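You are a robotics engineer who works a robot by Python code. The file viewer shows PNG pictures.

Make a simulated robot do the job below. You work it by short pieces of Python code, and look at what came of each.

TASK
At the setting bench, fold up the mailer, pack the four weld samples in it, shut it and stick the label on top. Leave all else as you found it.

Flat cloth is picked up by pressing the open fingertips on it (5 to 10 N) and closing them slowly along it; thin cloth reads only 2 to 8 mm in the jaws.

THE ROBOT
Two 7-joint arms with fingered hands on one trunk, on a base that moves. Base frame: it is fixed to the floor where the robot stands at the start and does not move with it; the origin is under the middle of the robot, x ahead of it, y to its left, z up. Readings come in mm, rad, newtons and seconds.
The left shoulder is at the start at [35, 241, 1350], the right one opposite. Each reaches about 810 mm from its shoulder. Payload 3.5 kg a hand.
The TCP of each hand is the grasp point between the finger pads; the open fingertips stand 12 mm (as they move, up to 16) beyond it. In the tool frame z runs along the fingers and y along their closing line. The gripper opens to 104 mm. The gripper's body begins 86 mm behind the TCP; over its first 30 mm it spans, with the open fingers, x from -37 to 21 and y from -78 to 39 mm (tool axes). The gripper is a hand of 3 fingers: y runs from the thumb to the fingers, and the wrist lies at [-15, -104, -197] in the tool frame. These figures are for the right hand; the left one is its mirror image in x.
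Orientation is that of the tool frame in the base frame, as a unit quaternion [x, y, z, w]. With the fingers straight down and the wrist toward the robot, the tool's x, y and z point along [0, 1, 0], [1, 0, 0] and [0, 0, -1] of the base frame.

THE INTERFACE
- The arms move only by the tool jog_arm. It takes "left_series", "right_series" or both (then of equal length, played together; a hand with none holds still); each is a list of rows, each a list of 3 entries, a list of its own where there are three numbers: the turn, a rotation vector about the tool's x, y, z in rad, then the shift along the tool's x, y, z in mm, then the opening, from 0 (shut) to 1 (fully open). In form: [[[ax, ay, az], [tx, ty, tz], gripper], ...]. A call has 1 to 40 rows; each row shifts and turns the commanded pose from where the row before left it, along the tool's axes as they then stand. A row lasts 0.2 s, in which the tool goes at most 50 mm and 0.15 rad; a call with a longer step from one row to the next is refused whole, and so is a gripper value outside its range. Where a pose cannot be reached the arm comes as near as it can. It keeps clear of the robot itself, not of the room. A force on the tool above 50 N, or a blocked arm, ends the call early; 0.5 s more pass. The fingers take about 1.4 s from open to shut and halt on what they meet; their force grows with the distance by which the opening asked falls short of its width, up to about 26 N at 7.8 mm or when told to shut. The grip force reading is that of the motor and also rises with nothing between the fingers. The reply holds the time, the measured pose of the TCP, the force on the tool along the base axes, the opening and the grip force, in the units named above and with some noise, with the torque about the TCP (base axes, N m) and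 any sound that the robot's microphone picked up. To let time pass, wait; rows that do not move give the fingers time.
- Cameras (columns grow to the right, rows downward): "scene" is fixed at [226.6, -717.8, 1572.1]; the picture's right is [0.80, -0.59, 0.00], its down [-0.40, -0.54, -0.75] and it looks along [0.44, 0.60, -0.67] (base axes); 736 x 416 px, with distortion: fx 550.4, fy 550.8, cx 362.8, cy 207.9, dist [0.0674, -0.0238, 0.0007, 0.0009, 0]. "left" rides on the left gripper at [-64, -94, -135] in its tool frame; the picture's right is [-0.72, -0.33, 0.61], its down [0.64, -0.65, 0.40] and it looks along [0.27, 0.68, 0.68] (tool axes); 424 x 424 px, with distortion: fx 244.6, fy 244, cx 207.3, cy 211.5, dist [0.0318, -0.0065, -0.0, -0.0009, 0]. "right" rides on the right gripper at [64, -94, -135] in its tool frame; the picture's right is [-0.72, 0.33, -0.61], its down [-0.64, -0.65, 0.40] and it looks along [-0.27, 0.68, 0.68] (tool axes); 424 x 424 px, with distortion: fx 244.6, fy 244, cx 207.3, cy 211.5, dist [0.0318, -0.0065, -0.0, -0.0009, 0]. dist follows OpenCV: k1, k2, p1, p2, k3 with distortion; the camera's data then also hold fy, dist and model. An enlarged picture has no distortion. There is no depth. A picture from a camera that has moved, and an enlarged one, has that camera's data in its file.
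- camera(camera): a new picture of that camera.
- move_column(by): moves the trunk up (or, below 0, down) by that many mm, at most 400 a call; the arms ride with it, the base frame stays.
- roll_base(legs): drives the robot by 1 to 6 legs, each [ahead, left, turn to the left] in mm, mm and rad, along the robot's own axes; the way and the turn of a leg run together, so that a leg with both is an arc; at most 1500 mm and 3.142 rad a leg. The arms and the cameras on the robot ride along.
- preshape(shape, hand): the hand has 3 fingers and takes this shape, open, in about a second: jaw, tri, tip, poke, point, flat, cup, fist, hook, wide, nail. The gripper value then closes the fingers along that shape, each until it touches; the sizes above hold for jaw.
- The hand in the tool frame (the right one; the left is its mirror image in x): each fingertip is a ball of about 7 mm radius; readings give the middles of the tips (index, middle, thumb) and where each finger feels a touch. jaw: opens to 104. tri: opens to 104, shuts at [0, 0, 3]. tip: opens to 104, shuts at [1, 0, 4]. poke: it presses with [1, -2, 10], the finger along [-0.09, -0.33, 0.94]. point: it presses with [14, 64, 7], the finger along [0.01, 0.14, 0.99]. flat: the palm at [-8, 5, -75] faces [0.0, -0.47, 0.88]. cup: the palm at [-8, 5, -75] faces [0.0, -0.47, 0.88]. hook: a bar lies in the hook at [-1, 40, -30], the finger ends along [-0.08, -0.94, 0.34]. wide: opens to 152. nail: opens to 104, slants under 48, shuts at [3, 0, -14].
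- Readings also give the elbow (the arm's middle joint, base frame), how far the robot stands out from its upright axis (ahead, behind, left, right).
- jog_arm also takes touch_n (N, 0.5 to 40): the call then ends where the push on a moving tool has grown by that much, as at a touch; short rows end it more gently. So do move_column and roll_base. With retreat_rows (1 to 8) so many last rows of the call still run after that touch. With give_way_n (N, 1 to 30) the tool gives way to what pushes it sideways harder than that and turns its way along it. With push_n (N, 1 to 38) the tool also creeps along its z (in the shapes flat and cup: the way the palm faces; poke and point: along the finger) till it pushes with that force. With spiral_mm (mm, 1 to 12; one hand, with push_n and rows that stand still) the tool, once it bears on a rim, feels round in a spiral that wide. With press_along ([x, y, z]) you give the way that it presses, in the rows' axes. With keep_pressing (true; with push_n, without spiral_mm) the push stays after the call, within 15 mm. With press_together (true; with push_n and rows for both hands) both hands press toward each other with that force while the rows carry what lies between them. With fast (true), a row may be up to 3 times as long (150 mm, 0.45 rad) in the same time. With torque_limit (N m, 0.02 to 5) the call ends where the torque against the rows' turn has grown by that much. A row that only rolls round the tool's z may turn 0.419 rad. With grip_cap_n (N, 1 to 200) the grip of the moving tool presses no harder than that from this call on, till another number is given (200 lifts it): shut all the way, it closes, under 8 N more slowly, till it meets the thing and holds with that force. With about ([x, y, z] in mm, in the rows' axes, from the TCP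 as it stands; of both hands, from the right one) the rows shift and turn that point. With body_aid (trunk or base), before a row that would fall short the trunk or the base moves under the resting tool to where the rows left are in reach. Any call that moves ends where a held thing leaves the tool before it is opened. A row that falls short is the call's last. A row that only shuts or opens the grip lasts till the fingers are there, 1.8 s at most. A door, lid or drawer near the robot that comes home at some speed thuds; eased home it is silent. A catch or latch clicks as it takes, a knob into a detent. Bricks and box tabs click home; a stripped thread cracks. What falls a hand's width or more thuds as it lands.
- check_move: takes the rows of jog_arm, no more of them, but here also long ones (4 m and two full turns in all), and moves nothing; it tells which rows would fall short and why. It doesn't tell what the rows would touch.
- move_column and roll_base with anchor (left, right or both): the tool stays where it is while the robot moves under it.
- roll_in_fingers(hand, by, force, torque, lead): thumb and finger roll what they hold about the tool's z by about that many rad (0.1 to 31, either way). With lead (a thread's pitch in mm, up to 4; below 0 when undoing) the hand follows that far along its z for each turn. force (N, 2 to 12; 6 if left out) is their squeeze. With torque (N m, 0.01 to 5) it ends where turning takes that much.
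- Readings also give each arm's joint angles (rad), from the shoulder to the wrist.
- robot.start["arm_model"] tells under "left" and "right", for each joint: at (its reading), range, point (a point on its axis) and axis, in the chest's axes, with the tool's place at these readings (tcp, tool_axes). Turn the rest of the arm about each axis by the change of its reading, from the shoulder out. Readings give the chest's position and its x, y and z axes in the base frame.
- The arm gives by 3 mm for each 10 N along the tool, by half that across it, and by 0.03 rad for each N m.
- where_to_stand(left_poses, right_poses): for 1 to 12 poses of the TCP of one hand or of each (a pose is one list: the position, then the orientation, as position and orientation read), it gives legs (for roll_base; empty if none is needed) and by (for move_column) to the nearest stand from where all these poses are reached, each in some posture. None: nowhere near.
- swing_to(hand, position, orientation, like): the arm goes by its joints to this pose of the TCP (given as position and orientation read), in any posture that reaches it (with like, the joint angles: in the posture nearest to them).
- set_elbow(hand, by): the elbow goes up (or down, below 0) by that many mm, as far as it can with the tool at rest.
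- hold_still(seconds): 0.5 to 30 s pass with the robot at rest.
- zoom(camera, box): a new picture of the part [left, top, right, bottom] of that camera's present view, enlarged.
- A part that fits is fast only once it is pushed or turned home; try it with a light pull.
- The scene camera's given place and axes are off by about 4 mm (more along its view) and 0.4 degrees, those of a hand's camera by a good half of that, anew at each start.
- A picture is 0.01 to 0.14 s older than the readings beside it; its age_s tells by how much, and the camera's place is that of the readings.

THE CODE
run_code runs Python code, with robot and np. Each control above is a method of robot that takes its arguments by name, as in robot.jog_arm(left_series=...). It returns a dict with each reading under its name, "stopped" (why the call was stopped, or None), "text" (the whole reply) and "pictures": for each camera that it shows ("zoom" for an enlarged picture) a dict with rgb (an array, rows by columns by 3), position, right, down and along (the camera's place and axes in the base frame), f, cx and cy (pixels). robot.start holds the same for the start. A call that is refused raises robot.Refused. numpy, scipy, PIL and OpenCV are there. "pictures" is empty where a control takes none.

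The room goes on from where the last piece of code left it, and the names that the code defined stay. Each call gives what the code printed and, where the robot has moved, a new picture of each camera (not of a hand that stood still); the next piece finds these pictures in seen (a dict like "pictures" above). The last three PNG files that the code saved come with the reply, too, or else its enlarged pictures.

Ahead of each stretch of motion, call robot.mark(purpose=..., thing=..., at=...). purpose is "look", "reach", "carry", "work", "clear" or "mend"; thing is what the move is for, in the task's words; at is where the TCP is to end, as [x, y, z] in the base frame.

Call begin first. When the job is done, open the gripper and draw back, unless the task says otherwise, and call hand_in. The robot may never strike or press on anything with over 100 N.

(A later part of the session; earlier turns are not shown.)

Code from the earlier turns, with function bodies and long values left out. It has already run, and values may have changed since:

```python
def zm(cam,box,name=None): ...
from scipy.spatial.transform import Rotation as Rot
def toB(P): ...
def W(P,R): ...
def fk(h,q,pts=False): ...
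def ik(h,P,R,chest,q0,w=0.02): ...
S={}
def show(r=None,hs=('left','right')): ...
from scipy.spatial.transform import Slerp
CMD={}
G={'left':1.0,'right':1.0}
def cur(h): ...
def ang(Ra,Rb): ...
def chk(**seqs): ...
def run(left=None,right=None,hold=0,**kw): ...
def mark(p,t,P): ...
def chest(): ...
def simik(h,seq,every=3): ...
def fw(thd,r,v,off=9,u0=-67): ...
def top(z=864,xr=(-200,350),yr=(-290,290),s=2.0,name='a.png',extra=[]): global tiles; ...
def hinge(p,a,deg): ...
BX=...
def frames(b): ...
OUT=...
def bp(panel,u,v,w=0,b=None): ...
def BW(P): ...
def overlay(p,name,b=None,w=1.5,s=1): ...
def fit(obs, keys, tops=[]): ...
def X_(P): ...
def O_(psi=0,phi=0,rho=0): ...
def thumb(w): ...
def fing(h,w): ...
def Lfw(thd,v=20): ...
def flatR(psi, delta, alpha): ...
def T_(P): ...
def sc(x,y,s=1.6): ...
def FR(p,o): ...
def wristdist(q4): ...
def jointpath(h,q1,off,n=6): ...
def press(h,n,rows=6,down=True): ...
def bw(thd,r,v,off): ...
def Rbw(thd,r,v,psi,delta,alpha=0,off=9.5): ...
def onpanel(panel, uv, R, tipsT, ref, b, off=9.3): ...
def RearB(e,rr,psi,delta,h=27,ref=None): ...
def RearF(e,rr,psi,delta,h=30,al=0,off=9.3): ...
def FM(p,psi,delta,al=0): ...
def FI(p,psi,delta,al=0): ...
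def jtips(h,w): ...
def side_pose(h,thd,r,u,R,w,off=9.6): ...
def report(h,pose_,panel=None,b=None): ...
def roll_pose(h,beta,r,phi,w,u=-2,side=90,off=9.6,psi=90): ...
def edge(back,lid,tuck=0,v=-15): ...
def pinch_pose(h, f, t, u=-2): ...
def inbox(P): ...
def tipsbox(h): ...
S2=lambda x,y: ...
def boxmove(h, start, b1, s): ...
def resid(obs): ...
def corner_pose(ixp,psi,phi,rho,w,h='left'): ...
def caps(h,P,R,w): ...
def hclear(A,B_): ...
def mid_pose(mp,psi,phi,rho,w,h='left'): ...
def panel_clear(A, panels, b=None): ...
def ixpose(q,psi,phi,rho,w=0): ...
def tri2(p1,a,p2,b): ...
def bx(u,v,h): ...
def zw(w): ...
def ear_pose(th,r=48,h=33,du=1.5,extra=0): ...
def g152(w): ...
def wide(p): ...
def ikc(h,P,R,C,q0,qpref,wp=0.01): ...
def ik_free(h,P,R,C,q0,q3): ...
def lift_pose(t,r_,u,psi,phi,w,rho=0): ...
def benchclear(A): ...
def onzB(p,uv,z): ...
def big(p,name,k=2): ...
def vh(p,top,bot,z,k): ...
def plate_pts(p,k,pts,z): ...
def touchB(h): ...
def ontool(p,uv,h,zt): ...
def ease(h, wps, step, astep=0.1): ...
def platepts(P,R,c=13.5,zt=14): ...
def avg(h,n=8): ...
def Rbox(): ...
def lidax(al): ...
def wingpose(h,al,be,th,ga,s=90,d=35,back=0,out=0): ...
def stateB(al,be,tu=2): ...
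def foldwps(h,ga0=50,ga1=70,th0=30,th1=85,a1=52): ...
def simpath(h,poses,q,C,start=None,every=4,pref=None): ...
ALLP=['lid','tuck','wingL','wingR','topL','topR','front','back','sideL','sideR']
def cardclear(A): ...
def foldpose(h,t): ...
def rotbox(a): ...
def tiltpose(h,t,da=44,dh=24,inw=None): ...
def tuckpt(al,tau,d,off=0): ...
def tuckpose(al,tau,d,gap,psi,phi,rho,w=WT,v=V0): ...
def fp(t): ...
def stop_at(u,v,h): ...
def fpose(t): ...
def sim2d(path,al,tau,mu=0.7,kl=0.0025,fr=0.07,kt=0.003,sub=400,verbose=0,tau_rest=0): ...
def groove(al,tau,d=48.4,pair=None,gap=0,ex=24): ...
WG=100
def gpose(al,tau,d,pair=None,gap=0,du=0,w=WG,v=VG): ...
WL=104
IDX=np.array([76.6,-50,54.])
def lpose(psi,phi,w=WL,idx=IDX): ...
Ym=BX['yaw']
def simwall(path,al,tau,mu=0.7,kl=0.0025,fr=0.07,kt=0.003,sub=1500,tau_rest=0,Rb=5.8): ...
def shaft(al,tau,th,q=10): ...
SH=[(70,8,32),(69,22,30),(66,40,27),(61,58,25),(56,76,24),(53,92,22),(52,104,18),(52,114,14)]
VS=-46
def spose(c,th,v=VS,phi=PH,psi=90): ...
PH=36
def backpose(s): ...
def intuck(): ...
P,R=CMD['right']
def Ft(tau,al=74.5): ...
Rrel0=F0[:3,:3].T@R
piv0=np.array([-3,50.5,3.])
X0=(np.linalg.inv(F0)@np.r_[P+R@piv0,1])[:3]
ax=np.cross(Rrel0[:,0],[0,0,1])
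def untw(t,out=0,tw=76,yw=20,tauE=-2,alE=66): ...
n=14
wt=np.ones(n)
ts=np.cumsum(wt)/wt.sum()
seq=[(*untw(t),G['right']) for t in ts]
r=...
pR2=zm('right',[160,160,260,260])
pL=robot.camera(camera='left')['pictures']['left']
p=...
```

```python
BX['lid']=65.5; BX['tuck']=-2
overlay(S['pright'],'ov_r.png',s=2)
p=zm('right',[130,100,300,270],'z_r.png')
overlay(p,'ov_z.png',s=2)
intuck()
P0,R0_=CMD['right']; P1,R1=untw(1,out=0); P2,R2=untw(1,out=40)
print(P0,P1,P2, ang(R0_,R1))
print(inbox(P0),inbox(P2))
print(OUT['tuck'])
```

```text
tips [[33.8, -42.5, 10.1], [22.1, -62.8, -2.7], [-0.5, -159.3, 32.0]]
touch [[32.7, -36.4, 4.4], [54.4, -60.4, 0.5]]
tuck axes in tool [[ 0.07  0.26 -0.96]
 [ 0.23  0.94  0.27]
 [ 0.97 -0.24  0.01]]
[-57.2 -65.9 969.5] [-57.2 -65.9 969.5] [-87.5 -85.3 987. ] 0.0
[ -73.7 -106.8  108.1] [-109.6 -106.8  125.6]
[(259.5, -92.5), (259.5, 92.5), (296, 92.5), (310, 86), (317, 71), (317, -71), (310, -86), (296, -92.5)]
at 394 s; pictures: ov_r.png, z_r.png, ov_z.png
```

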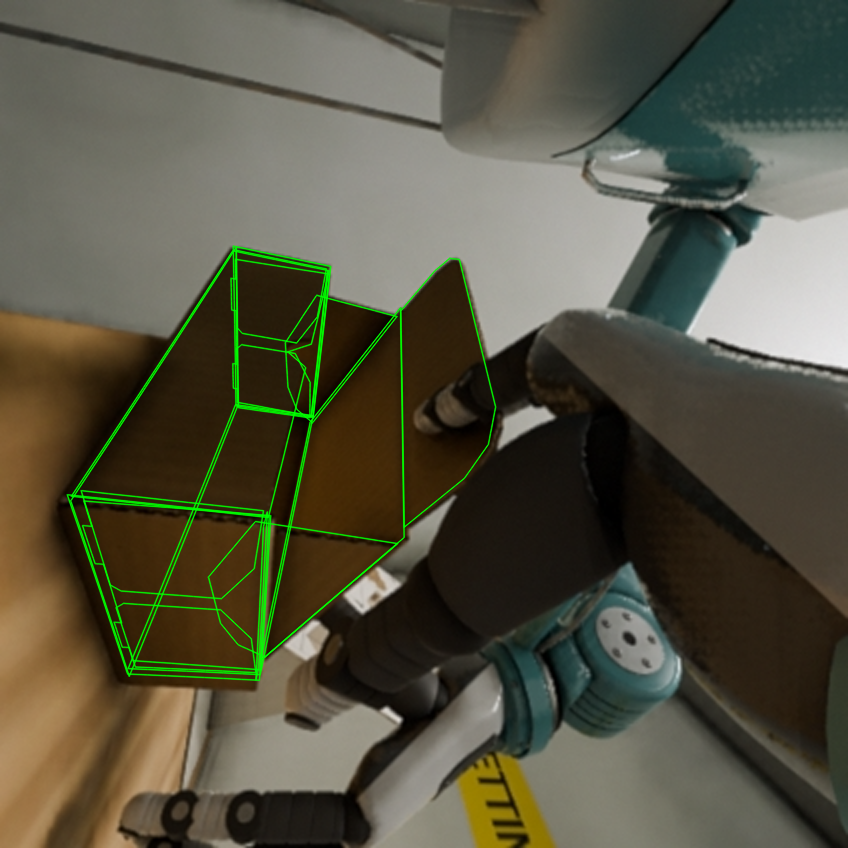

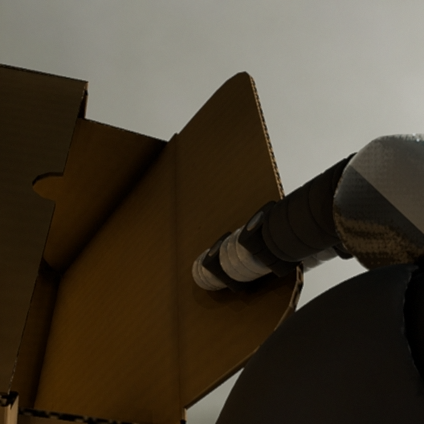

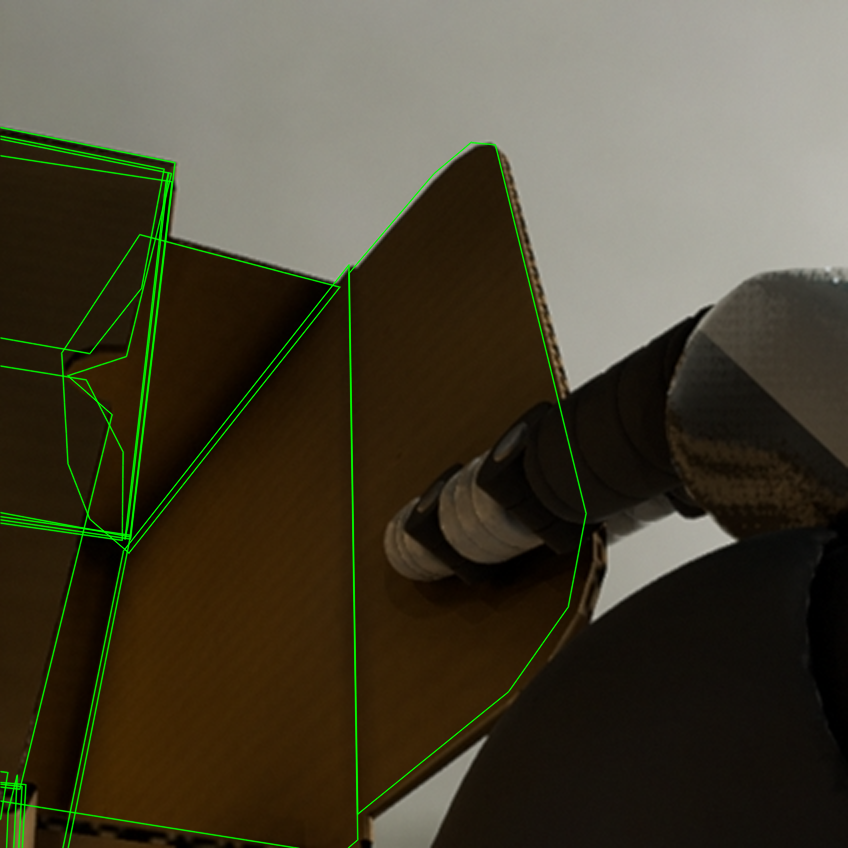

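```python
P2,R2=untw(1,out=46)
mark('mend','mailer tuck flap',P2)
seq=ease('right',[(P2,R2,None)],step=6)
r=chk(right=seq)
if 'every row' in r['text']:
    run(right=seq,touch_n=12)
show(); tipsbox('right'); tipsbox('left')
p=robot.camera(camera='right')['pictures']['right']; S['pright']=p; overlay(p,'ov_r.png',s=2)
```

```text
check 10 rows: every row is in reach
right fingertips at the last pose, as now bent (base frame): [[517.0, -391.0, 1005.0], [521.0, -387.0, 1018.0], [606.0, -452.0, 970.0]]
t 396.2 stopped: None
left P [ 56.    5.5 908.1] z [-0.21  0.27 -0.94] y [ 0.57 -0.75 -0.34] F [-0.3 -0.   0.1] T [-0.02 -0.02  0.  ] w 105.0 g 0.0
   elbow [-112.1  250.7 1214.6] q [ 1.19 -0.1  -1.62  0.88  1.21 -1.    0.11]
right P [-91.9 -88.3 989. ] z [ 0.59  0.69 -0.42] y [-0.6   0.72  0.34] F [ 0.2  0.5 -1.5] T [-0.14  0.02 -0.05] w 97.1 g 0.3
   elbow [-407.9 -339.7 1084.9] q [-0.22  0.58 -0.03  1.86  1.98 -1.26 -2.58]
   > right_touch: [[1.6, 64.9, 6.0], [-4.7, 61.2, -25.2], -]
   > right joints allow a turn about the tool's z of: [3.316, -3.84]
right tips tool [[6.8, 56.4, 2.7], [-10.6, 57.0, 4.1], [0.0, -58.2, 1.6]]  box [[-122.6, -51.9, 139.6], [-113.0, -55.2, 153.9], [-106.6, -161.0, 107.4]]
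   touch box [[-118.2, -44.4, 145.5], [-141.7, -57.5, 162.8], None]
left tips tool [[-5.8, 57.8, 2.8], [10.9, 59.0, 4.2], [0.2, -60.3, 2.1]]  box [[58.7, -161.0, 24.6], [75.4, -160.3, 22.8], [55.7, -50.0, 65.1]]
at 396 s; pictures: scene, right, left, ov_r.png
```

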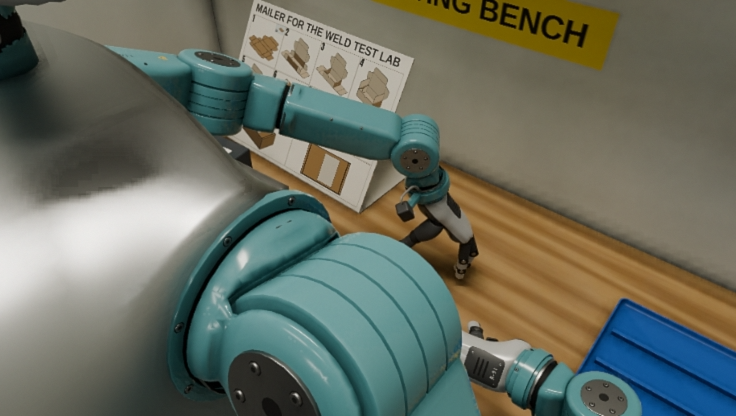

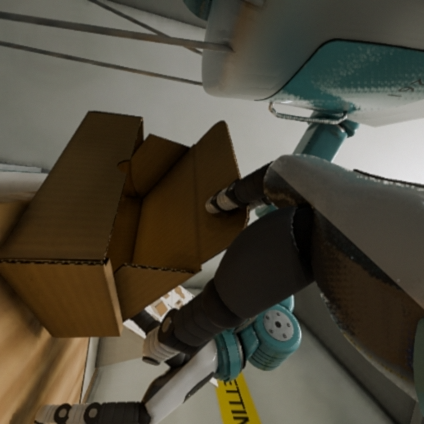

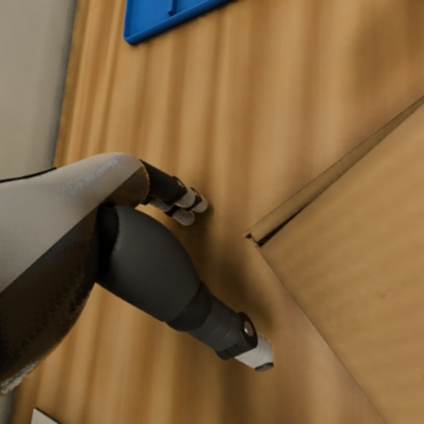

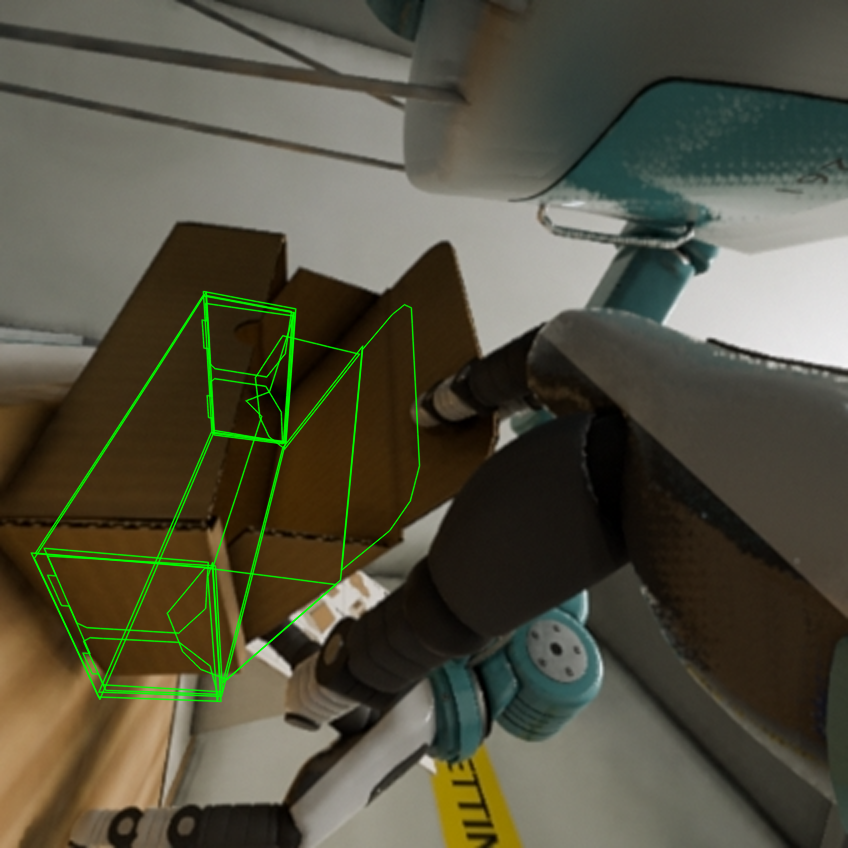

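```python
pr=robot.camera(camera='right')['pictures']['right']; pl=robot.camera(camera='left')['pictures']['left']
za=zm('right',[0,90,260,350],'za.png'); big(za,'za.png',2)
zb=zm('left',[200,70,424,294]); big(zb,'zb.png',2)
S['za']=za; S['zb']=zb; S['pright']=pr; S['pleft']=pl
for k in ('front','sideR','sideL','lid','wingR','wingL','back'): print(k,OUT[k])
```

```text
front [(-67, -105), (-67, 105), (-129.5, 105), (-129.5, 11), (-119, 0), (-129.5, -11), (-129.5, -105)]
sideR [(-68, -108), (-68, -171), (68, -171), (68, -108)]
sideL [(-68, 108), (-68, 171), (68, 171), (68, 108)]
lid [(130, -97.5), (130, 97.5), (259.5, 97.5), (259.5, -97.5)]
wingR [(131.5, -97.5), (137, -115), (153, -131), (188, -151), (234, -151), (253, -97.5)]
wingL [(131.5, 97.5), (137, 115), (153, 131), (188, 151), (234, 151), (253, 97.5)]
back [(67, -105), (67, 105), (130, 105), (130, -105)]
at 396 s; pictures: za.png, zb.png
```

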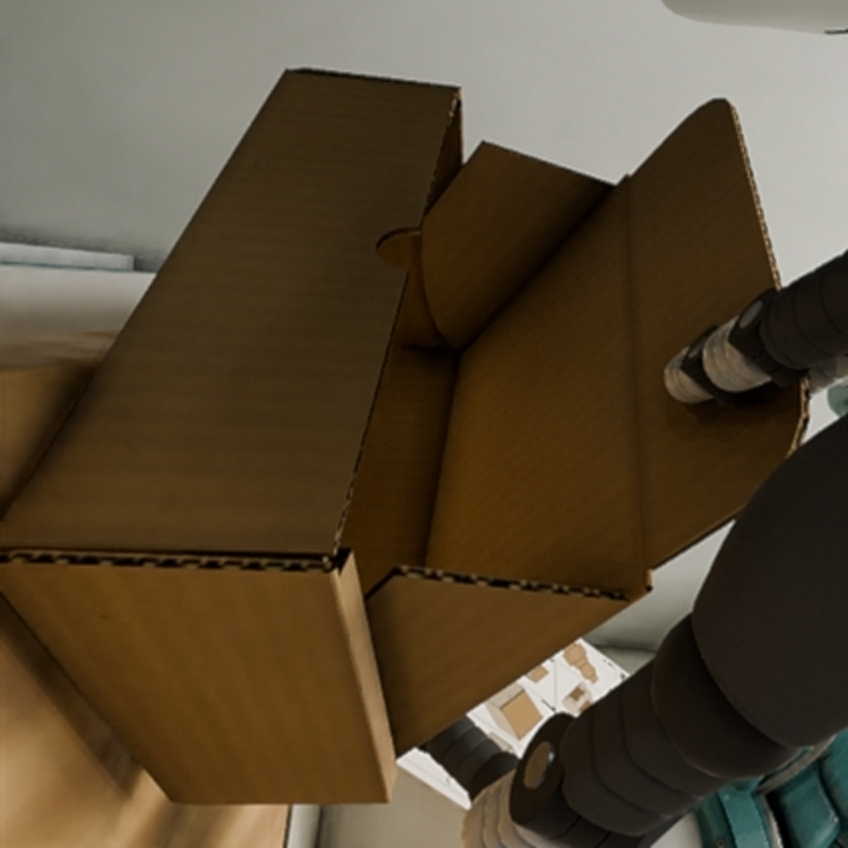

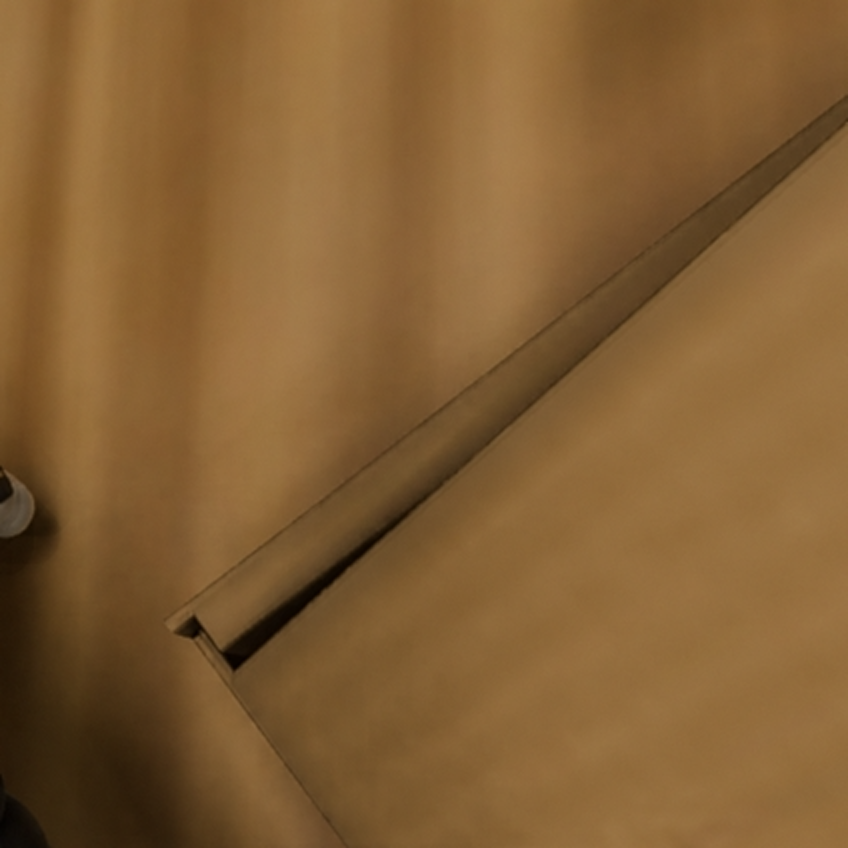

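```python
BXold=dict(BX)
s2=lambda x,y: sc(x,y,2)
obs=[(za,s2(286,70),'front',(-65.5,105,-1.5)),(za,s2(457,86),'front',(-129.5,105,-1.5)),(za,s2(333,562),'front',(-129.5,-105,0)),
     (za,s2(392,801),'sideR',(68,-172,-1.5)),(za,s2(172,802),'sideR',(68,-106.5,-1.5)),
     (za,s2(627,175),'lid',(259.5,97.5,0)),(za,s2(650,590),'lid',(259.5,-97.5,0)),(za,s2(483,142),'wingL',(234,151,0)),(za,s2(400,570),'wingR',(234,-151,0)),
     (za,s2(727,101),'tuck',(317,71,0)),(za,s2(805,385),'tuck',(317,-71,0)),(za,s2(376,246),'front',(-119,0,-1.5)),
     (zb,s2(165,622),'sideR',(68,-172,-1.5))]
fit(obs,['u','v','z','yaw','pitch','roll','lid','tuck'])
overlay(pr,'ov_r.png',s=2); overlay(za,'ov_z.png',s=2); overlay(pl,'ov_l.png',s=2)
F=frames(BX)
for c in [(-68,-108),(-68,108),(68,108),(68,-108)]: print(c,bp('base',*c,-1.5) if 'base' in F else list(F)[0])
intuck()
```

```text
{'u': -86.0, 'v': 36.9, 'z': 862.8, 'yaw': 37.3, 'pitch': 3.7, 'roll': -3.0, 'lid': 57.5, 'tuck': 0.8} rms 0.6 max 1.66
(-68, -108) floor
(-68, 108) floor
(68, 108) floor
(68, -108) floor
tips [[31.4, -47.9, 8.2], [29.7, -52.7, -8.5], [7.6, -156.1, 38.4]]
touch [[29.9, -41.0, 0.4], [59.4, -53.1, -3.0]]
tuck axes in tool [[ 0.03  0.22 -0.98]
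 [ 0.32  0.92  0.21]
 [ 0.95 -0.32 -0.04]]
at 396 s; pictures: ov_r.png, ov_z.png, ov_l.png
```

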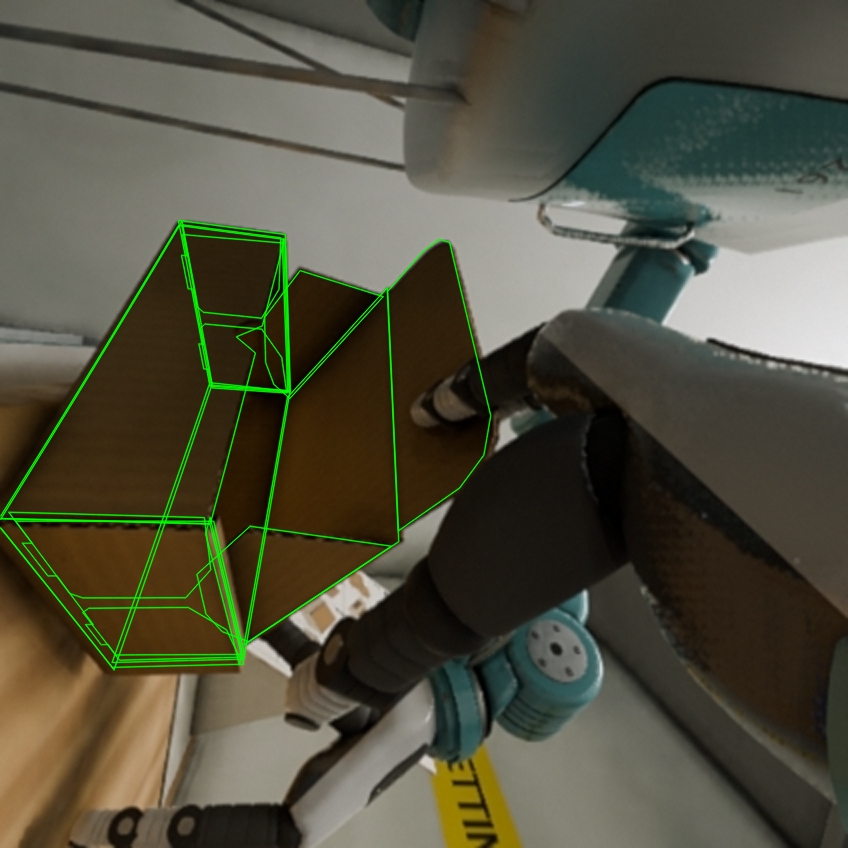

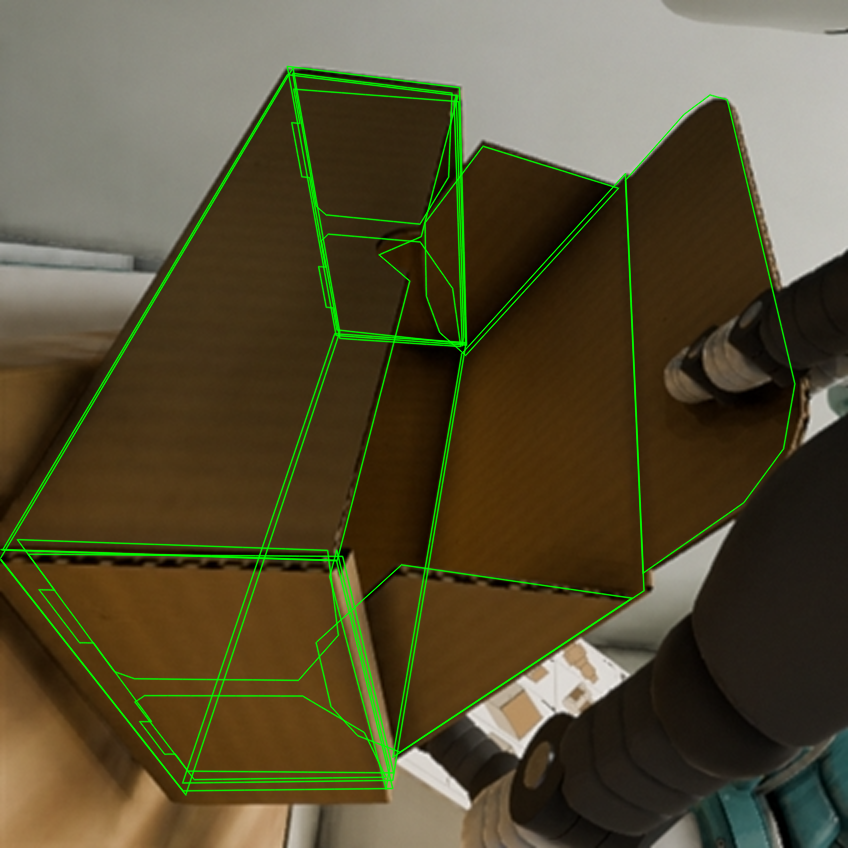

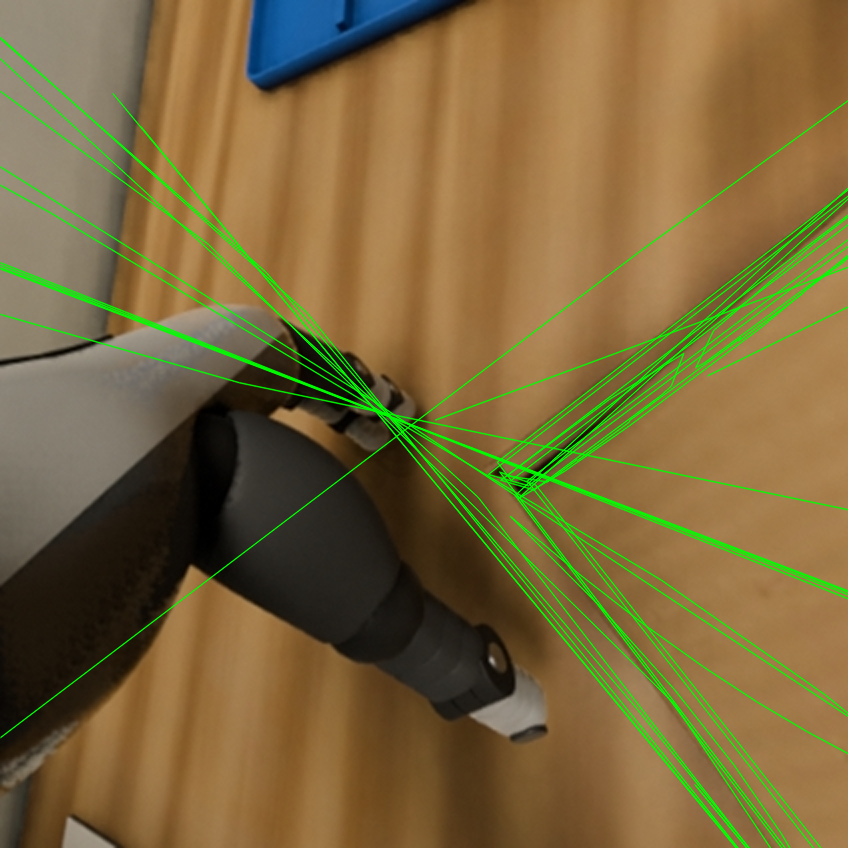

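```python
for c in [(-68,-108),(-68,108),(68,108),(68,-108)]: print(c,bp('floor',*c,-1.5))
print([ (j['range']) for j in robot.start['arm_model']['right']['joints']] if 'joints' in robot.start['arm_model']['right'] else robot.start['arm_model']['right'])
```

```text
(-68, -108) [-74.9 -90.2 862.5]
(-68, 108) [-205.    81.8  851.4]
(68, 108) [-97.  164.1 860.1]
(68, -108) [ 33.1  -8.  871.3]
{'at': [-0.67963, 0.84596, 0.66654, 2.50594, 0.86045, -1.27374, 0.38362], 'range': [[-1.15192, 2.96706], [-0.40143, 2.56563], [-2.56563, 2.56563], [0.03491, 2.51327], [-2.86234, 2.86234], [-2.00713, 2.00713], [-3.00197, 3.00197]], 'point': [[20.0, -173.5, 0.0], [20.0, -240.5, 0.0], [-17.7, -308.3, -46.7], [-79.8, -478.1, -159.4], [11.6, -468.3, -141.4], [176.5, -400.4, -77.9], [211.3, -400.4, -120.4]], 'axis': [[0.0, -1.0, 0.0], [-0.7778, 0.0, 0.6285], [-0.4167, -0.7486, -0.5157], [-0.1111, -0.5211, 0.8462], [0.8709, 0.3591, 0.3355], [0.2905, -0.9268, 0.238], [0.634, 0.0001, -0.7733]], 'slides': [False, False, False, False, False, False, False], 'tcp': [288.9, -385.3, -270.7], 'tool_axes': [[-0.0011, 1.0, -0.0007], [0.9992, 0.0011, 0.0409], [0.0409, -0.0007, -0.9992]]}
at 396 s; pictures: none, as the robot has not moved
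```

```python
def T4(P,R):
    T=np.eye(4); T[:3,:3]=R; T[:3,3]=P; return T
Trel=np.linalg.inv(frames(BX)['tuck'])@T4(*cur('right'))
print(Trel.round(2))
def bst(u,v,yaw,al,tau,pitch=0,roll=0,z=861.4):
    b=dict(BX); b.update(u=u,v=v,yaw=yaw,pitch=pitch,roll=roll,z=z,lid=al-0.5,tuck=tau); return b
def hold_pose(b,roll=0,spin=0,out=0):
    # right hand with the flap between its fingers; roll: about the fingers, spin: about the flap's normal
    c=np.array([259.5+42,-48,0.]); 
    Rr=Rot.from_rotvec([0,0,np.radians(spin)]).as_matrix()@Rot.from_rotvec(Trel[:3,2]*np.radians(roll)).as_matrix()
    T=T4(c-Rr@c+[out,0,0],Rr)@Trel; T=frames(b)['tuck']@T; return T[:3,3],T[:3,:3]
C=chest(); q0=np.array(S['r']['right_joint angles'])
for (u,v,yaw) in [(0,40,5),(10,30,15),(0,40,25)]:
    print('box',u,v,yaw)
    poses=[hold_pose(bst(u,v,yaw,al,tau),roll=ro) for al,tau,ro in [(60,0,0),(50,30,0),(45,55,0),(40,80,0),(35,95,0)]]
    simpath('right',poses,q0,C,start=cur('right'),every=3)
for ro in (-18,18):
    P,R=hold_pose(BX,roll=ro); print(ro,(R.T@frames(BX)['tuck'][:3,:3]).T[2])
```

```text
[[   0.     0.2   -1.   281.2]
 [   0.3    0.9    0.2 -102.7]
 [   0.9   -0.3   -0.    19.9]
 [   0.     0.     0.     1. ]]
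box 0 40 5
0 [-86.5 -84.4 987.8] [-0.29  0.54 -0.01  1.92  1.94 -1.15 -2.55] elb [-429. -331. 1083.] wr [-154. -289. 1049.] 0.0 0.0
3 [-70.5 -72.7 984. ] [-0.43  0.39 -0.01  2.06  1.75 -0.82 -2.43] elb [-474. -291. 1076.] wr [-200. -245. 1045.] 0.0 0.0
6 [-54.  -67.8 988.8] [-0.44  0.19  0.04  1.97  1.87 -0.85 -2.82] elb [-486. -235. 1062.] wr [-211. -226. 1011.] 0.0 0.0
9 [-38.7 -66.5 992.3] [-0.17 -0.37  0.58  1.82  1.58 -1.6  -2.97] elb [-413.  -81. 1052.] wr [-188. -235.  987.] 13.9 7.5
12 [-22.3 -65.1 994.5] [-0.01 -0.37  0.7   1.74  1.62 -1.79 -2.97] elb [-370.  -83. 1049.] wr [-156. -254.  988.] 42.8 21.3
15 [  -2.7  -63.3 1001.3] [ 0.16 -0.37  0.84  1.63  1.66 -1.97 -2.97] elb [-324.  -85. 1052.] wr [-125. -270.  987.] 69.9 31.2
box 10 30 15
0 [-77.7 -88.3 987.4] [-0.24  0.55 -0.02  1.88  1.96 -1.17 -2.55] elb [-417. -333. 1082.] wr [-142. -294. 1048.] 0.0 0.0
3 [-35.3 -88.5 982.8] [-0.27  0.45 -0.01  1.93  1.82 -0.91 -2.41] elb [-429. -307. 1070.] wr [-153. -269. 1044.] 0.0 0.0
6 [-19.  -84.1 991.8] [-0.22  0.27  0.07  1.73  2.02 -1.11 -2.94] elb [-422. -257. 1049.] wr [-148. -267.  994.] 0.0 0.0
9 [ -5.  -80.4 992.6] [ 0.08 -0.29  0.71  1.59  1.57 -1.83 -2.97] elb [-345. -107. 1043.] wr [-127. -270.  976.] 19.8 9.4
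12 [ 11.8 -75.8 995.5] [ 0.2  -0.33  0.83  1.52  1.6  -1.98 -2.97] elb [-311.  -97. 1051.] wr [-106. -273.  976.] 52.1 22.6
14 [  25.3  -72.2 1001.3] [ 0.24 -0.32  0.82  1.5   1.66 -1.98 -2.97] elb [-301.  -98. 1053.] wr [ -93. -270.  980.] 66.7 29.0
box 0 40 25
0 [-69.3 -87.  986.9] [-0.19  0.55 -0.04  1.84  1.96 -1.2  -2.54] elb [-403. -333. 1080.] wr [-128. -294. 1048.] 0.0 0.0
3 [-19.  -82.2 985.8] [-0.11  0.44 -0.04  1.73  1.96 -1.13 -2.61] elb [-386. -303. 1063.] wr [-109. -282. 1028.] 0.0 0.0
6 [ -4.4 -75.4 992.1] [ 0.    0.04  0.32  1.48  1.81 -1.59 -2.97] elb [-359. -195. 1035.] wr [ -99. -278.  975.] 0.0 0.0
9 [  9.7 -68.8 993.6] [ 0.21 -0.24  0.72  1.42  1.57 -1.97 -2.97] elb [-306. -122. 1047.] wr [ -84. -274.  972.] 30.0 12.7
12 [ 26.5 -61.  998.4] [ 0.24 -0.25  0.71  1.39  1.68 -1.98 -2.97] elb [-295. -118. 1050.] wr [ -70. -265.  974.] 58.1 24.8
13 [  32.9  -58.  1001.3] [ 0.26 -0.26  0.71  1.38  1.7  -1.98 -2.97] elb [-291. -116. 1052.] wr [ -64. -261.  976.] 65.6 28.1
-18 [ 1. -0. -0.]
18 [ 0.8 -0.6 -0. ]
at 396 s; pictures: none, as the robot has not moved
```

```python
def maxb(u,v,yaw,ro,dz,al=42,spin=0):
    C2=(C[0]+[0,0,dz],C[1]); q=q0.copy(); prev=cur('right'); best=None
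    for b_ in range(60,140,5):
        a=max(al,60-(b_-60)*0.6); P,R=hold_pose(bst(u,v,yaw,a,b_-a),roll=ro,spin=spin)
        n=int(max(np.linalg.norm(P-prev[0])/25,ang(prev[1],R)/0.12))+1; sl=Slerp([0,1],Rot.from_matrix([prev[1],R]))
        for t in np.linspace(0,1,n+1)[1:]: q,e,an=ik('right',*W(prev[0]+(P-prev[0])*t,sl(t).as_matrix()),C2,q)
        prev=(P,R)
        if e>2 or an>1: break
        o=fk('right',q,True)[2]; best=(b_,np.round(q,2).tolist(),toB(C2[0]+C2[1]@o[3]).round().tolist())
    return best
for yaw in (-10,5,20):
    for ro in (0,-18):
        for dz in (0,-100):
            print(yaw,ro,dz,maxb(0,40,yaw,ro,dz))
```

```text
-10 0 0 (75, [-0.59, -0.37, 0.22, 2.08, 1.6, -1.02, -2.97], [-523.0, -74.0, 1093.0])
-10 0 -100 None
-10 -18 0 (80, [-0.59, 0.24, -0.16, 2.22, 1.53, -0.41, -2.91], [-526.0, -245.0, 1084.0])
-10 -18 -100 None
5 0 0 (85, [-0.22, -0.37, 0.53, 1.86, 1.57, -1.52, -2.97], [-427.0, -81.0, 1054.0])
5 0 -100 (100, [-0.18, -0.37, 0.49, 2.03, 1.69, -1.52, -2.97], [-417.0, -79.0, 953.0])
5 -18 0 (80, [-0.41, 0.29, 0.01, 2.08, 1.69, -0.81, -2.89], [-473.0, -264.0, 1065.0])
5 -18 -100 (95, [-0.37, 0.32, 0.04, 2.27, 1.76, -0.76, -2.95], [-462.0, -273.0, 964.0])
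20 0 0 (90, [0.06, -0.23, 0.6, 1.56, 1.57, -1.78, -2.97], [-347.0, -122.0, 1040.0])
20 0 -100 (105, [0.12, -0.3, 0.62, 1.71, 1.7, -1.84, -2.97], [-329.0, -103.0, 946.0])
20 -18 0 (85, [-0.07, -0.01, 0.34, 1.8, 1.58, -1.53, -2.97], [-383.0, -182.0, 1034.0])
20 -18 -100 (100, [0.02, -0.14, 0.45, 1.96, 1.64, -1.64, -2.97], [-358.0, -146.0, 936.0])
at 396 s; pictures: none, as the robot has not moved
```

```python
print('WL,IDX,VS,PH,WG',WL,IDX,VS,PH,WG); print(SH)
BXnow=dict(BX)
def withbox(b):
    global Ym
    BX.update(b); Ym=b['yaw']
for (u,v,yaw) in [(0,40,5)]:
  for dz in (0,-90):
    print('--- box',u,v,yaw,'dz',dz)
    C2=(C[0]+[0,0,dz],C[1])
    withbox(bst(u,v,yaw,50,30))
    pr_=[hold_pose(BX,roll=-18,out=45)]+[spose(*shaft(al,tau,th)) for al,tau,th in [(50,30,32),(50,60,28),(50,90,20),(52,110,14)]]
    simpath('right',pr_,q0,C2,start=cur('right'),every=6)
    simpath('left',[lpose(-55,-33),lpose(-55,-7)],np.array(S['r']['left_joint angles']),C2,start=cur('left'),every=3)
withbox(BXnow)
```

```text
WL,IDX,VS,PH,WG 104 [ 76.6 -50.   54. ] -46 36 100
[(70, 8, 32), (69, 22, 30), (66, 40, 27), (61, 58, 25), (56, 76, 24), (53, 92, 22), (52, 104, 18), (52, 114, 14)]
--- box 0 40 5 dz 0
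0 [-91.4 -86.  993.9] [-0.3   0.55  0.01  1.94  1.94 -1.17 -2.62] elb [-432. -333. 1085.] wr [-157. -291. 1055.] 0.0 0.0
6 [ -90.7  -73.7 1016.4] [-0.57  0.3   0.06  2.22  1.66 -0.84 -2.77] elb [-514. -269. 1085.] wr [-237. -236. 1066.] 0.0 0.0
12 [-101.1  -69.4 1006.1] [-0.33  0.52  0.01  2.21  1.56 -1.04 -1.78] elb [-442. -328. 1084.] wr [-173. -253. 1111.] 0.0 0.0
18 [-111.4  -65.1  995.8] [-0.02  0.59 -0.15  1.9   1.8  -1.32 -1.25] elb [-360. -339. 1082.] wr [ -90. -265. 1093.] 0.0 0.0
24 [-114.3  -61.8  956.7] [ 0.15  0.5  -0.28  1.48  1.92 -1.51 -1.18] elb [-317. -313. 1073.] wr [ -47. -266. 1017.] 0.0 0.0
28 [-73.  -58.2 909.6] [ 0.26  0.41 -0.3   1.21  1.86 -1.53 -1.55] elb [-286. -287. 1070.] wr [ -22. -264.  980.] 0.0 0.0
0 [ 55.7  15.9 922.2] [ 1.22 -0.12 -1.62  0.85  1.25 -1.1   0.1 ] elb [-109.  247. 1222.] wr [  59.   37. 1145.] 0.0 0.0
3 [ 53.5  38.6 944.3] [ 1.27 -0.04 -1.6   0.98  1.25 -1.18  0.17] elb [-101.  271. 1233.] wr [  62.   52. 1167.] 0.0 0.0
6 [ 48.4  44.7 926.3] [ 1.15  0.25 -1.6   1.4   0.94 -0.88  0.41] elb [-116.  356. 1203.] wr [   9.  115. 1135.] 0.0 0.0
--- box 0 40 5 dz -90
0 [-91.4 -86.  993.9] [-0.3   0.64  0.11  2.21  1.95 -1.12 -2.32] elb [-425. -359. 1012.] wr [-157. -291. 1055.] 0.0 0.0
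6 [ -90.7  -73.7 1016.4] [-0.55  0.49  0.1   2.48  1.56 -0.73 -2.38] elb [-496. -322. 1012.] wr [-233. -239. 1060.] 3.5 1.1
12 [-101.1  -69.4 1006.1] [-0.2   1.15 -0.19  2.44  1.77 -0.52 -1.5 ] elb [-373. -449. 1117.] wr [-173. -253. 1111.] 0.0 0.0
18 [-111.4  -65.1  995.8] [ 0.19  1.01 -0.41  2.11  2.11 -0.97 -1.13] elb [-320. -424. 1083.] wr [ -90. -265. 1093.] 0.0 0.0
24 [-114.3  -61.8  956.7] [ 0.29  0.85 -0.55  1.78  2.25 -1.21 -1.05] elb [-296. -390. 1048.] wr [ -47. -266. 1017.] 0.0 0.0
28 [-73.  -58.2 909.6] [ 0.33  0.72 -0.56  1.57  2.17 -1.26 -1.36] elb [-280. -361. 1027.] wr [ -22. -264.  980.] 0.0 0.0
0 [ 55.7  15.9 922.2] [ 1.38 -0.04 -1.56  1.08  1.31 -1.26  0.21] elb [ -90.  272. 1177.] wr [  59.   37. 1145.] 0.0 0.0
3 [ 53.5  38.6 944.3] [ 1.42  0.02 -1.54  1.15  1.33 -1.34  0.25] elb [ -86.  289. 1188.] wr [  62.   52. 1167.] 0.0 0.0
6 [ 48.4  44.7 926.3] [ 1.3   0.3  -1.53  1.58  1.05 -1.04  0.45] elb [-102.  372. 1156.] wr [   9.  115. 1135.] 0.0 0.0
at 396 s; pictures: none, as the robot has not moved
```

```python
TG=bst(0,40,8,56,0)
withbox(TG); PLs,RLs=lpose(-55,-33); PLs=PLs+np.array([42,-5,42]); withbox(BXnow)
def mixb(a,b,s): 
    o=dict(a)
    for k in ('u','v','z','yaw','pitch','roll','lid','tuck'): o[k]=a[k]+(b[k]-a[k])*s
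    return o
N=16; ss=0.5-0.5*np.cos(np.pi*np.arange(1,N+1)/N); ss=0.5*ss+0.5*np.arange(1,N+1)/N
states=[BXnow]*2+[mixb(BXnow,TG,s) for s in ss]
off=CMD['right'][0]-cur('right')[0]
print('cmd-meas',off,ang(CMD['right'][1],cur('right')[1]))
seqR=[(CMD['right'][0],CMD['right'][1],G['right'])]*2+[(*hold_pose(b),G['right']) for b in states[2:]]
seqL=ease('left',[(CMD['left'][0]+[14,2,24],None,None),(PLs,RLs,None)],step=14)
print(len(seqL),len(seqR))
for i,b in enumerate(states):
    P,R,g=seqL[min(i,len(seqL)-1)]; A=caps('left',P,R,104); Ar=caps('right',*seqR[i][:2],97)
    if i%2==0: print(i,seqR[i][0],panel_clear(A,ALLP,b),cardclear(A),hclear(A,Ar).__round__(0),benchclear(Ar))
print(panel_clear(caps('left',PLs,RLs,104),ALLP,bst(0,40,8,30,70)))
r=chk(left=seqL,right=seqR)
```

```text
cmd-meas [-0.2  0.1  0.6] 0.00934035631771491
9 18
0 [-92.1 -88.1 989.6] (27.1, 'back') 165.8 96.0 82.0
2 [-90.6 -88.  989.1] (39.5, 'back') 164.0 113.0 84.1
4 [-87.2 -87.1 989.5] (61.2, 'lid') 164.1 137.0 87.1
6 [-82.6 -85.7 990. ] (68.8, 'sideR') 161.6 160.0 91.4
8 [-77.2 -83.5 990.6] (72.5, 'sideR') 159.5 169.0 96.3
10 [-71.3 -80.8 991.1] (68.3, 'back') 159.5 161.0 101.5
12 [-65.6 -77.8 991.6] (63.2, 'back') 159.5 152.0 102.2
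14 [-60.5 -74.8 992. ] (58.1, 'lid') 159.5 143.0 102.2
16 [-56.5 -72.4 992.3] (53.8, 'lid') 159.5 136.0 102.2
(39.9, 'lid')
check 18 rows: every row is in reach
left fingertips at the last pose, as now bent (base frame): [[745.0, -282.0, 957.0], [754.0, -268.0, 955.0], [663.0, -226.0, 1021.0]]
right fingertips at the last pose, as now bent (base frame): [[568.0, -347.0, 1009.0], [580.0, -347.0, 1021.0], [614.0, -444.0, 969.0]]
at 396 s; pictures: scene
```

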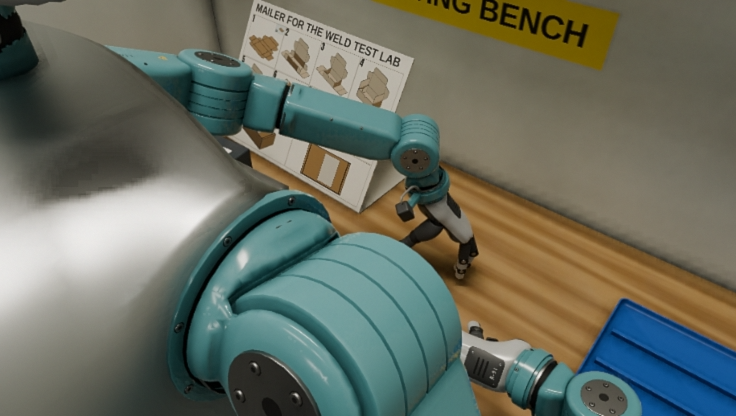

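```python
mark('mend','mailer',seqR[-1][0])
run(left=seqL,right=seqR)
withbox(TG)
show(); intuck()
pr=robot.camera(camera='right')['pictures']['right']; pl=robot.camera(camera='left')['pictures']['left']
overlay(pr,'ov_r.png',s=2); overlay(pl,'ov_l.png',s=2)
```

```text
t 400.3 stopped: None
left P [ 94.1  34.3 991.2] z [-0.37  0.38 -0.85] y [ 0.58 -0.62 -0.53] F [-1.4 -0.4  0.1] T [-0.   -0.01  0.02] w 105.0 g 0.1
   elbow [-126.   167.5 1274.4] q [ 1.35 -0.41 -1.41  0.2   1.28 -1.3  -0.22]
right P [-54.1 -72.2 993.3] z [ 0.79  0.33 -0.52] y [-0.13  0.91  0.39] F [-0.1 -1.1  0.2] T [0.01 0.04 0.01] w 94.4 g 0.0
   elbow [-458.7 -307.6 1083.3] q [-0.38  0.45 -0.07  2.1   1.62 -0.71 -2.18]
   > right_touch: [[0.3, 51.8, 11.6], [-4.1, 59.1, -30.7], -]
   > left joints allow a turn about the tool's z of: [0.0, -0.524]
   > right joints allow a turn about the tool's z of: [1.222, -3.142]
tips [[26.6, -58.2, 8.2], [29.4, -54.0, -8.3], [7.3, -156.9, 37.3]]
touch [[21.4, -53.2, 2.0], [64.1, -57.0, -3.1]]
tuck axes in tool [[ 0.04  0.22 -0.98]
 [ 0.32  0.92  0.22]
 [ 0.95 -0.32 -0.04]]
at 400 s; pictures: scene, right, left, ov_r.png, ov_l.png
```

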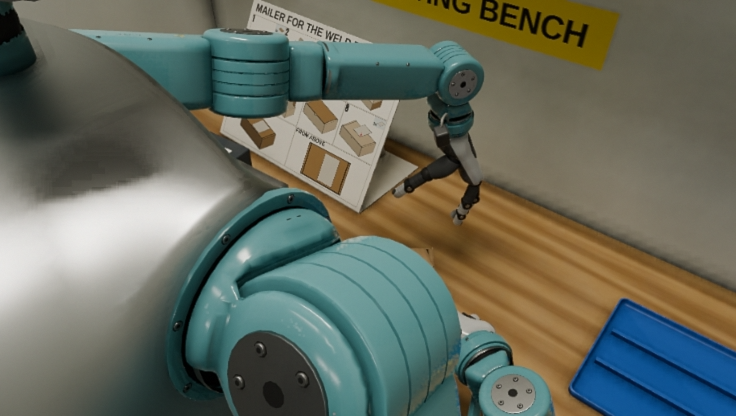

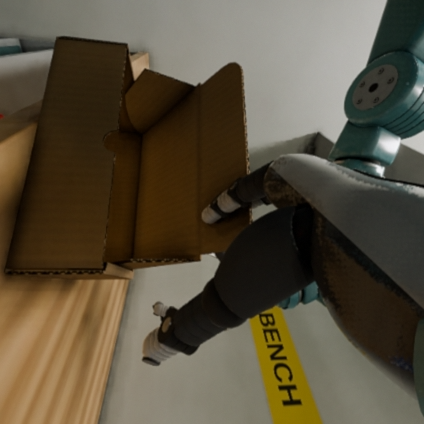

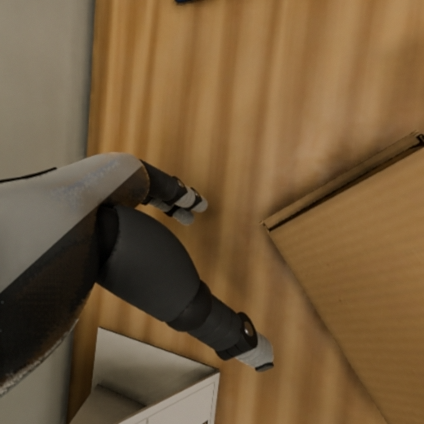

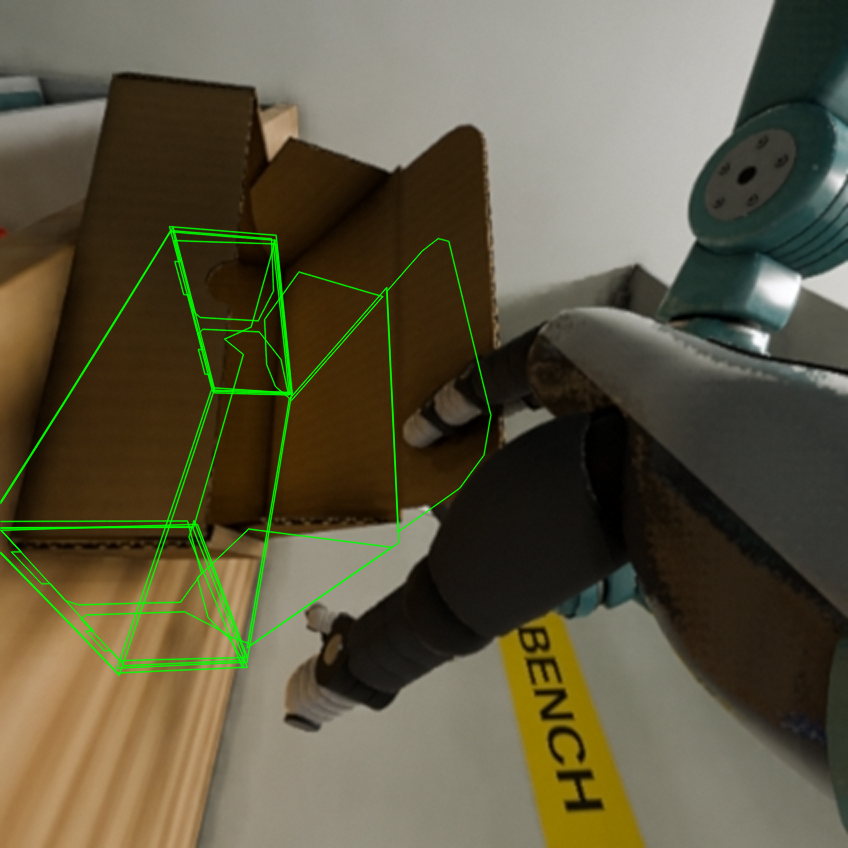

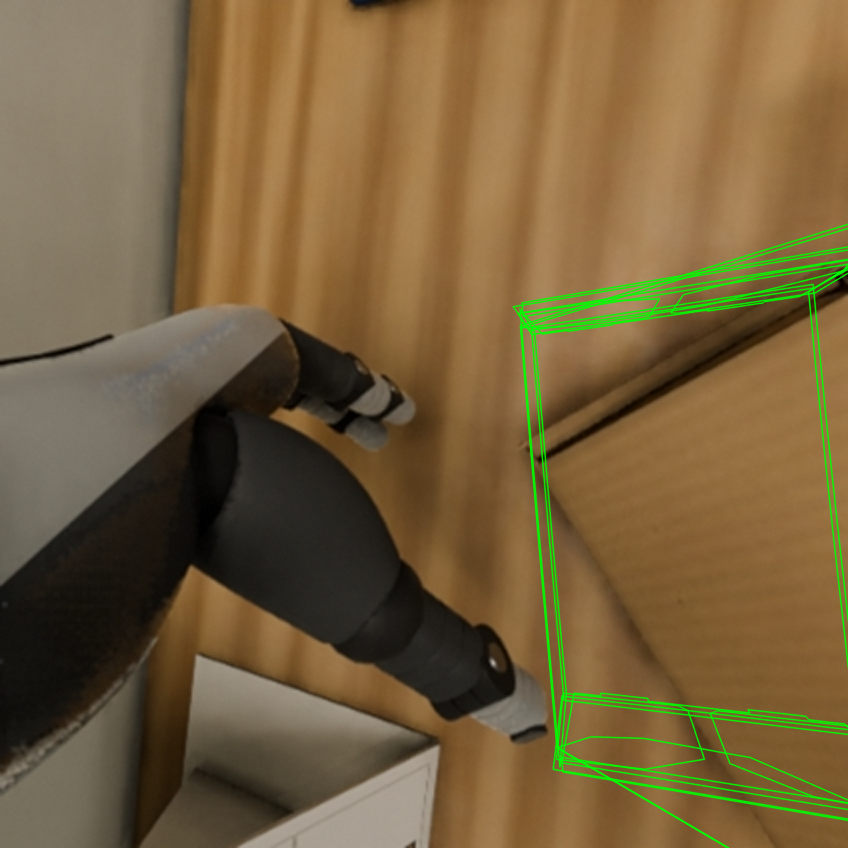

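```python
za=zm('right',[0,30,270,300]); big(za,'za.png',2)
obs=[(pr,s2(113,74),'front',(-65.5,105,-1.5)),(pr,s2(254,88),'front',(-129.5,105,-1.5)),(pr,s2(208,544),'front',(-129.5,-105,0)),(pr,s2(12,543),'front',(-65.5,-105,-1.5)),
     (pr,s2(399,166),'lid',(259.5,97.5,0)),(pr,s2(290,138),'wingL',(234,151,0)),
     (pr,s2(474,126),'tuck',(317,71,0)),(pr,s2(206,283),'front',(-119,0,-1.5)),
     (pl,s2(519,447),'sideR',(68,-172,-1.5)),(pl,s2(835,262),'sideR',(-68,-172,-1.5))]
BX.update(u=-40,v=55,yaw=35)
fit(obs,['u','v','yaw','lid','tuck'])
overlay(za,'ov_z.png',s=2); overlay(pl,'ov_l.png',s=2)
for c in [(-68,-108),(-68,108),(68,108),(68,-108)]: print(c,bp('floor',*c,-1.5))
intuck(); print(S['r']['chest position'],S['r']['chest axes'])
```

```text
{'u': -42.9, 'v': 58.6, 'yaw': 35.7, 'lid': 54.8, 'tuck': 6.3} rms 1.17 max 3.25
(-68, -108) [-35.2 -68.7 859.9]
(-68, 108) [-161.1  106.8  859.9]
(68, 108) [-50.6 186.  859.9]
(68, -108) [ 75.3  10.5 859.9]
tips [[23.3, -60.4, 4.9], [23.4, -59.9, -12.4], [47.2, -147.6, 57.6]]
touch [[16.2, -59.5, -1.5], [56.5, -47.8, -11.5]]
tuck axes in tool [[-0.06 -0.19 -0.98]
 [ 0.54  0.82 -0.19]
 [ 0.84 -0.54  0.06]]
[223.1, -361.6, 1340.9] [[0.9542, 0.2959, -0.0448], [-0.2962, 0.9551, 0.0001], [0.0428, 0.0132, 0.999]]
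at 400 s; pictures: za.png, ov_z.png, ov_l.png
```

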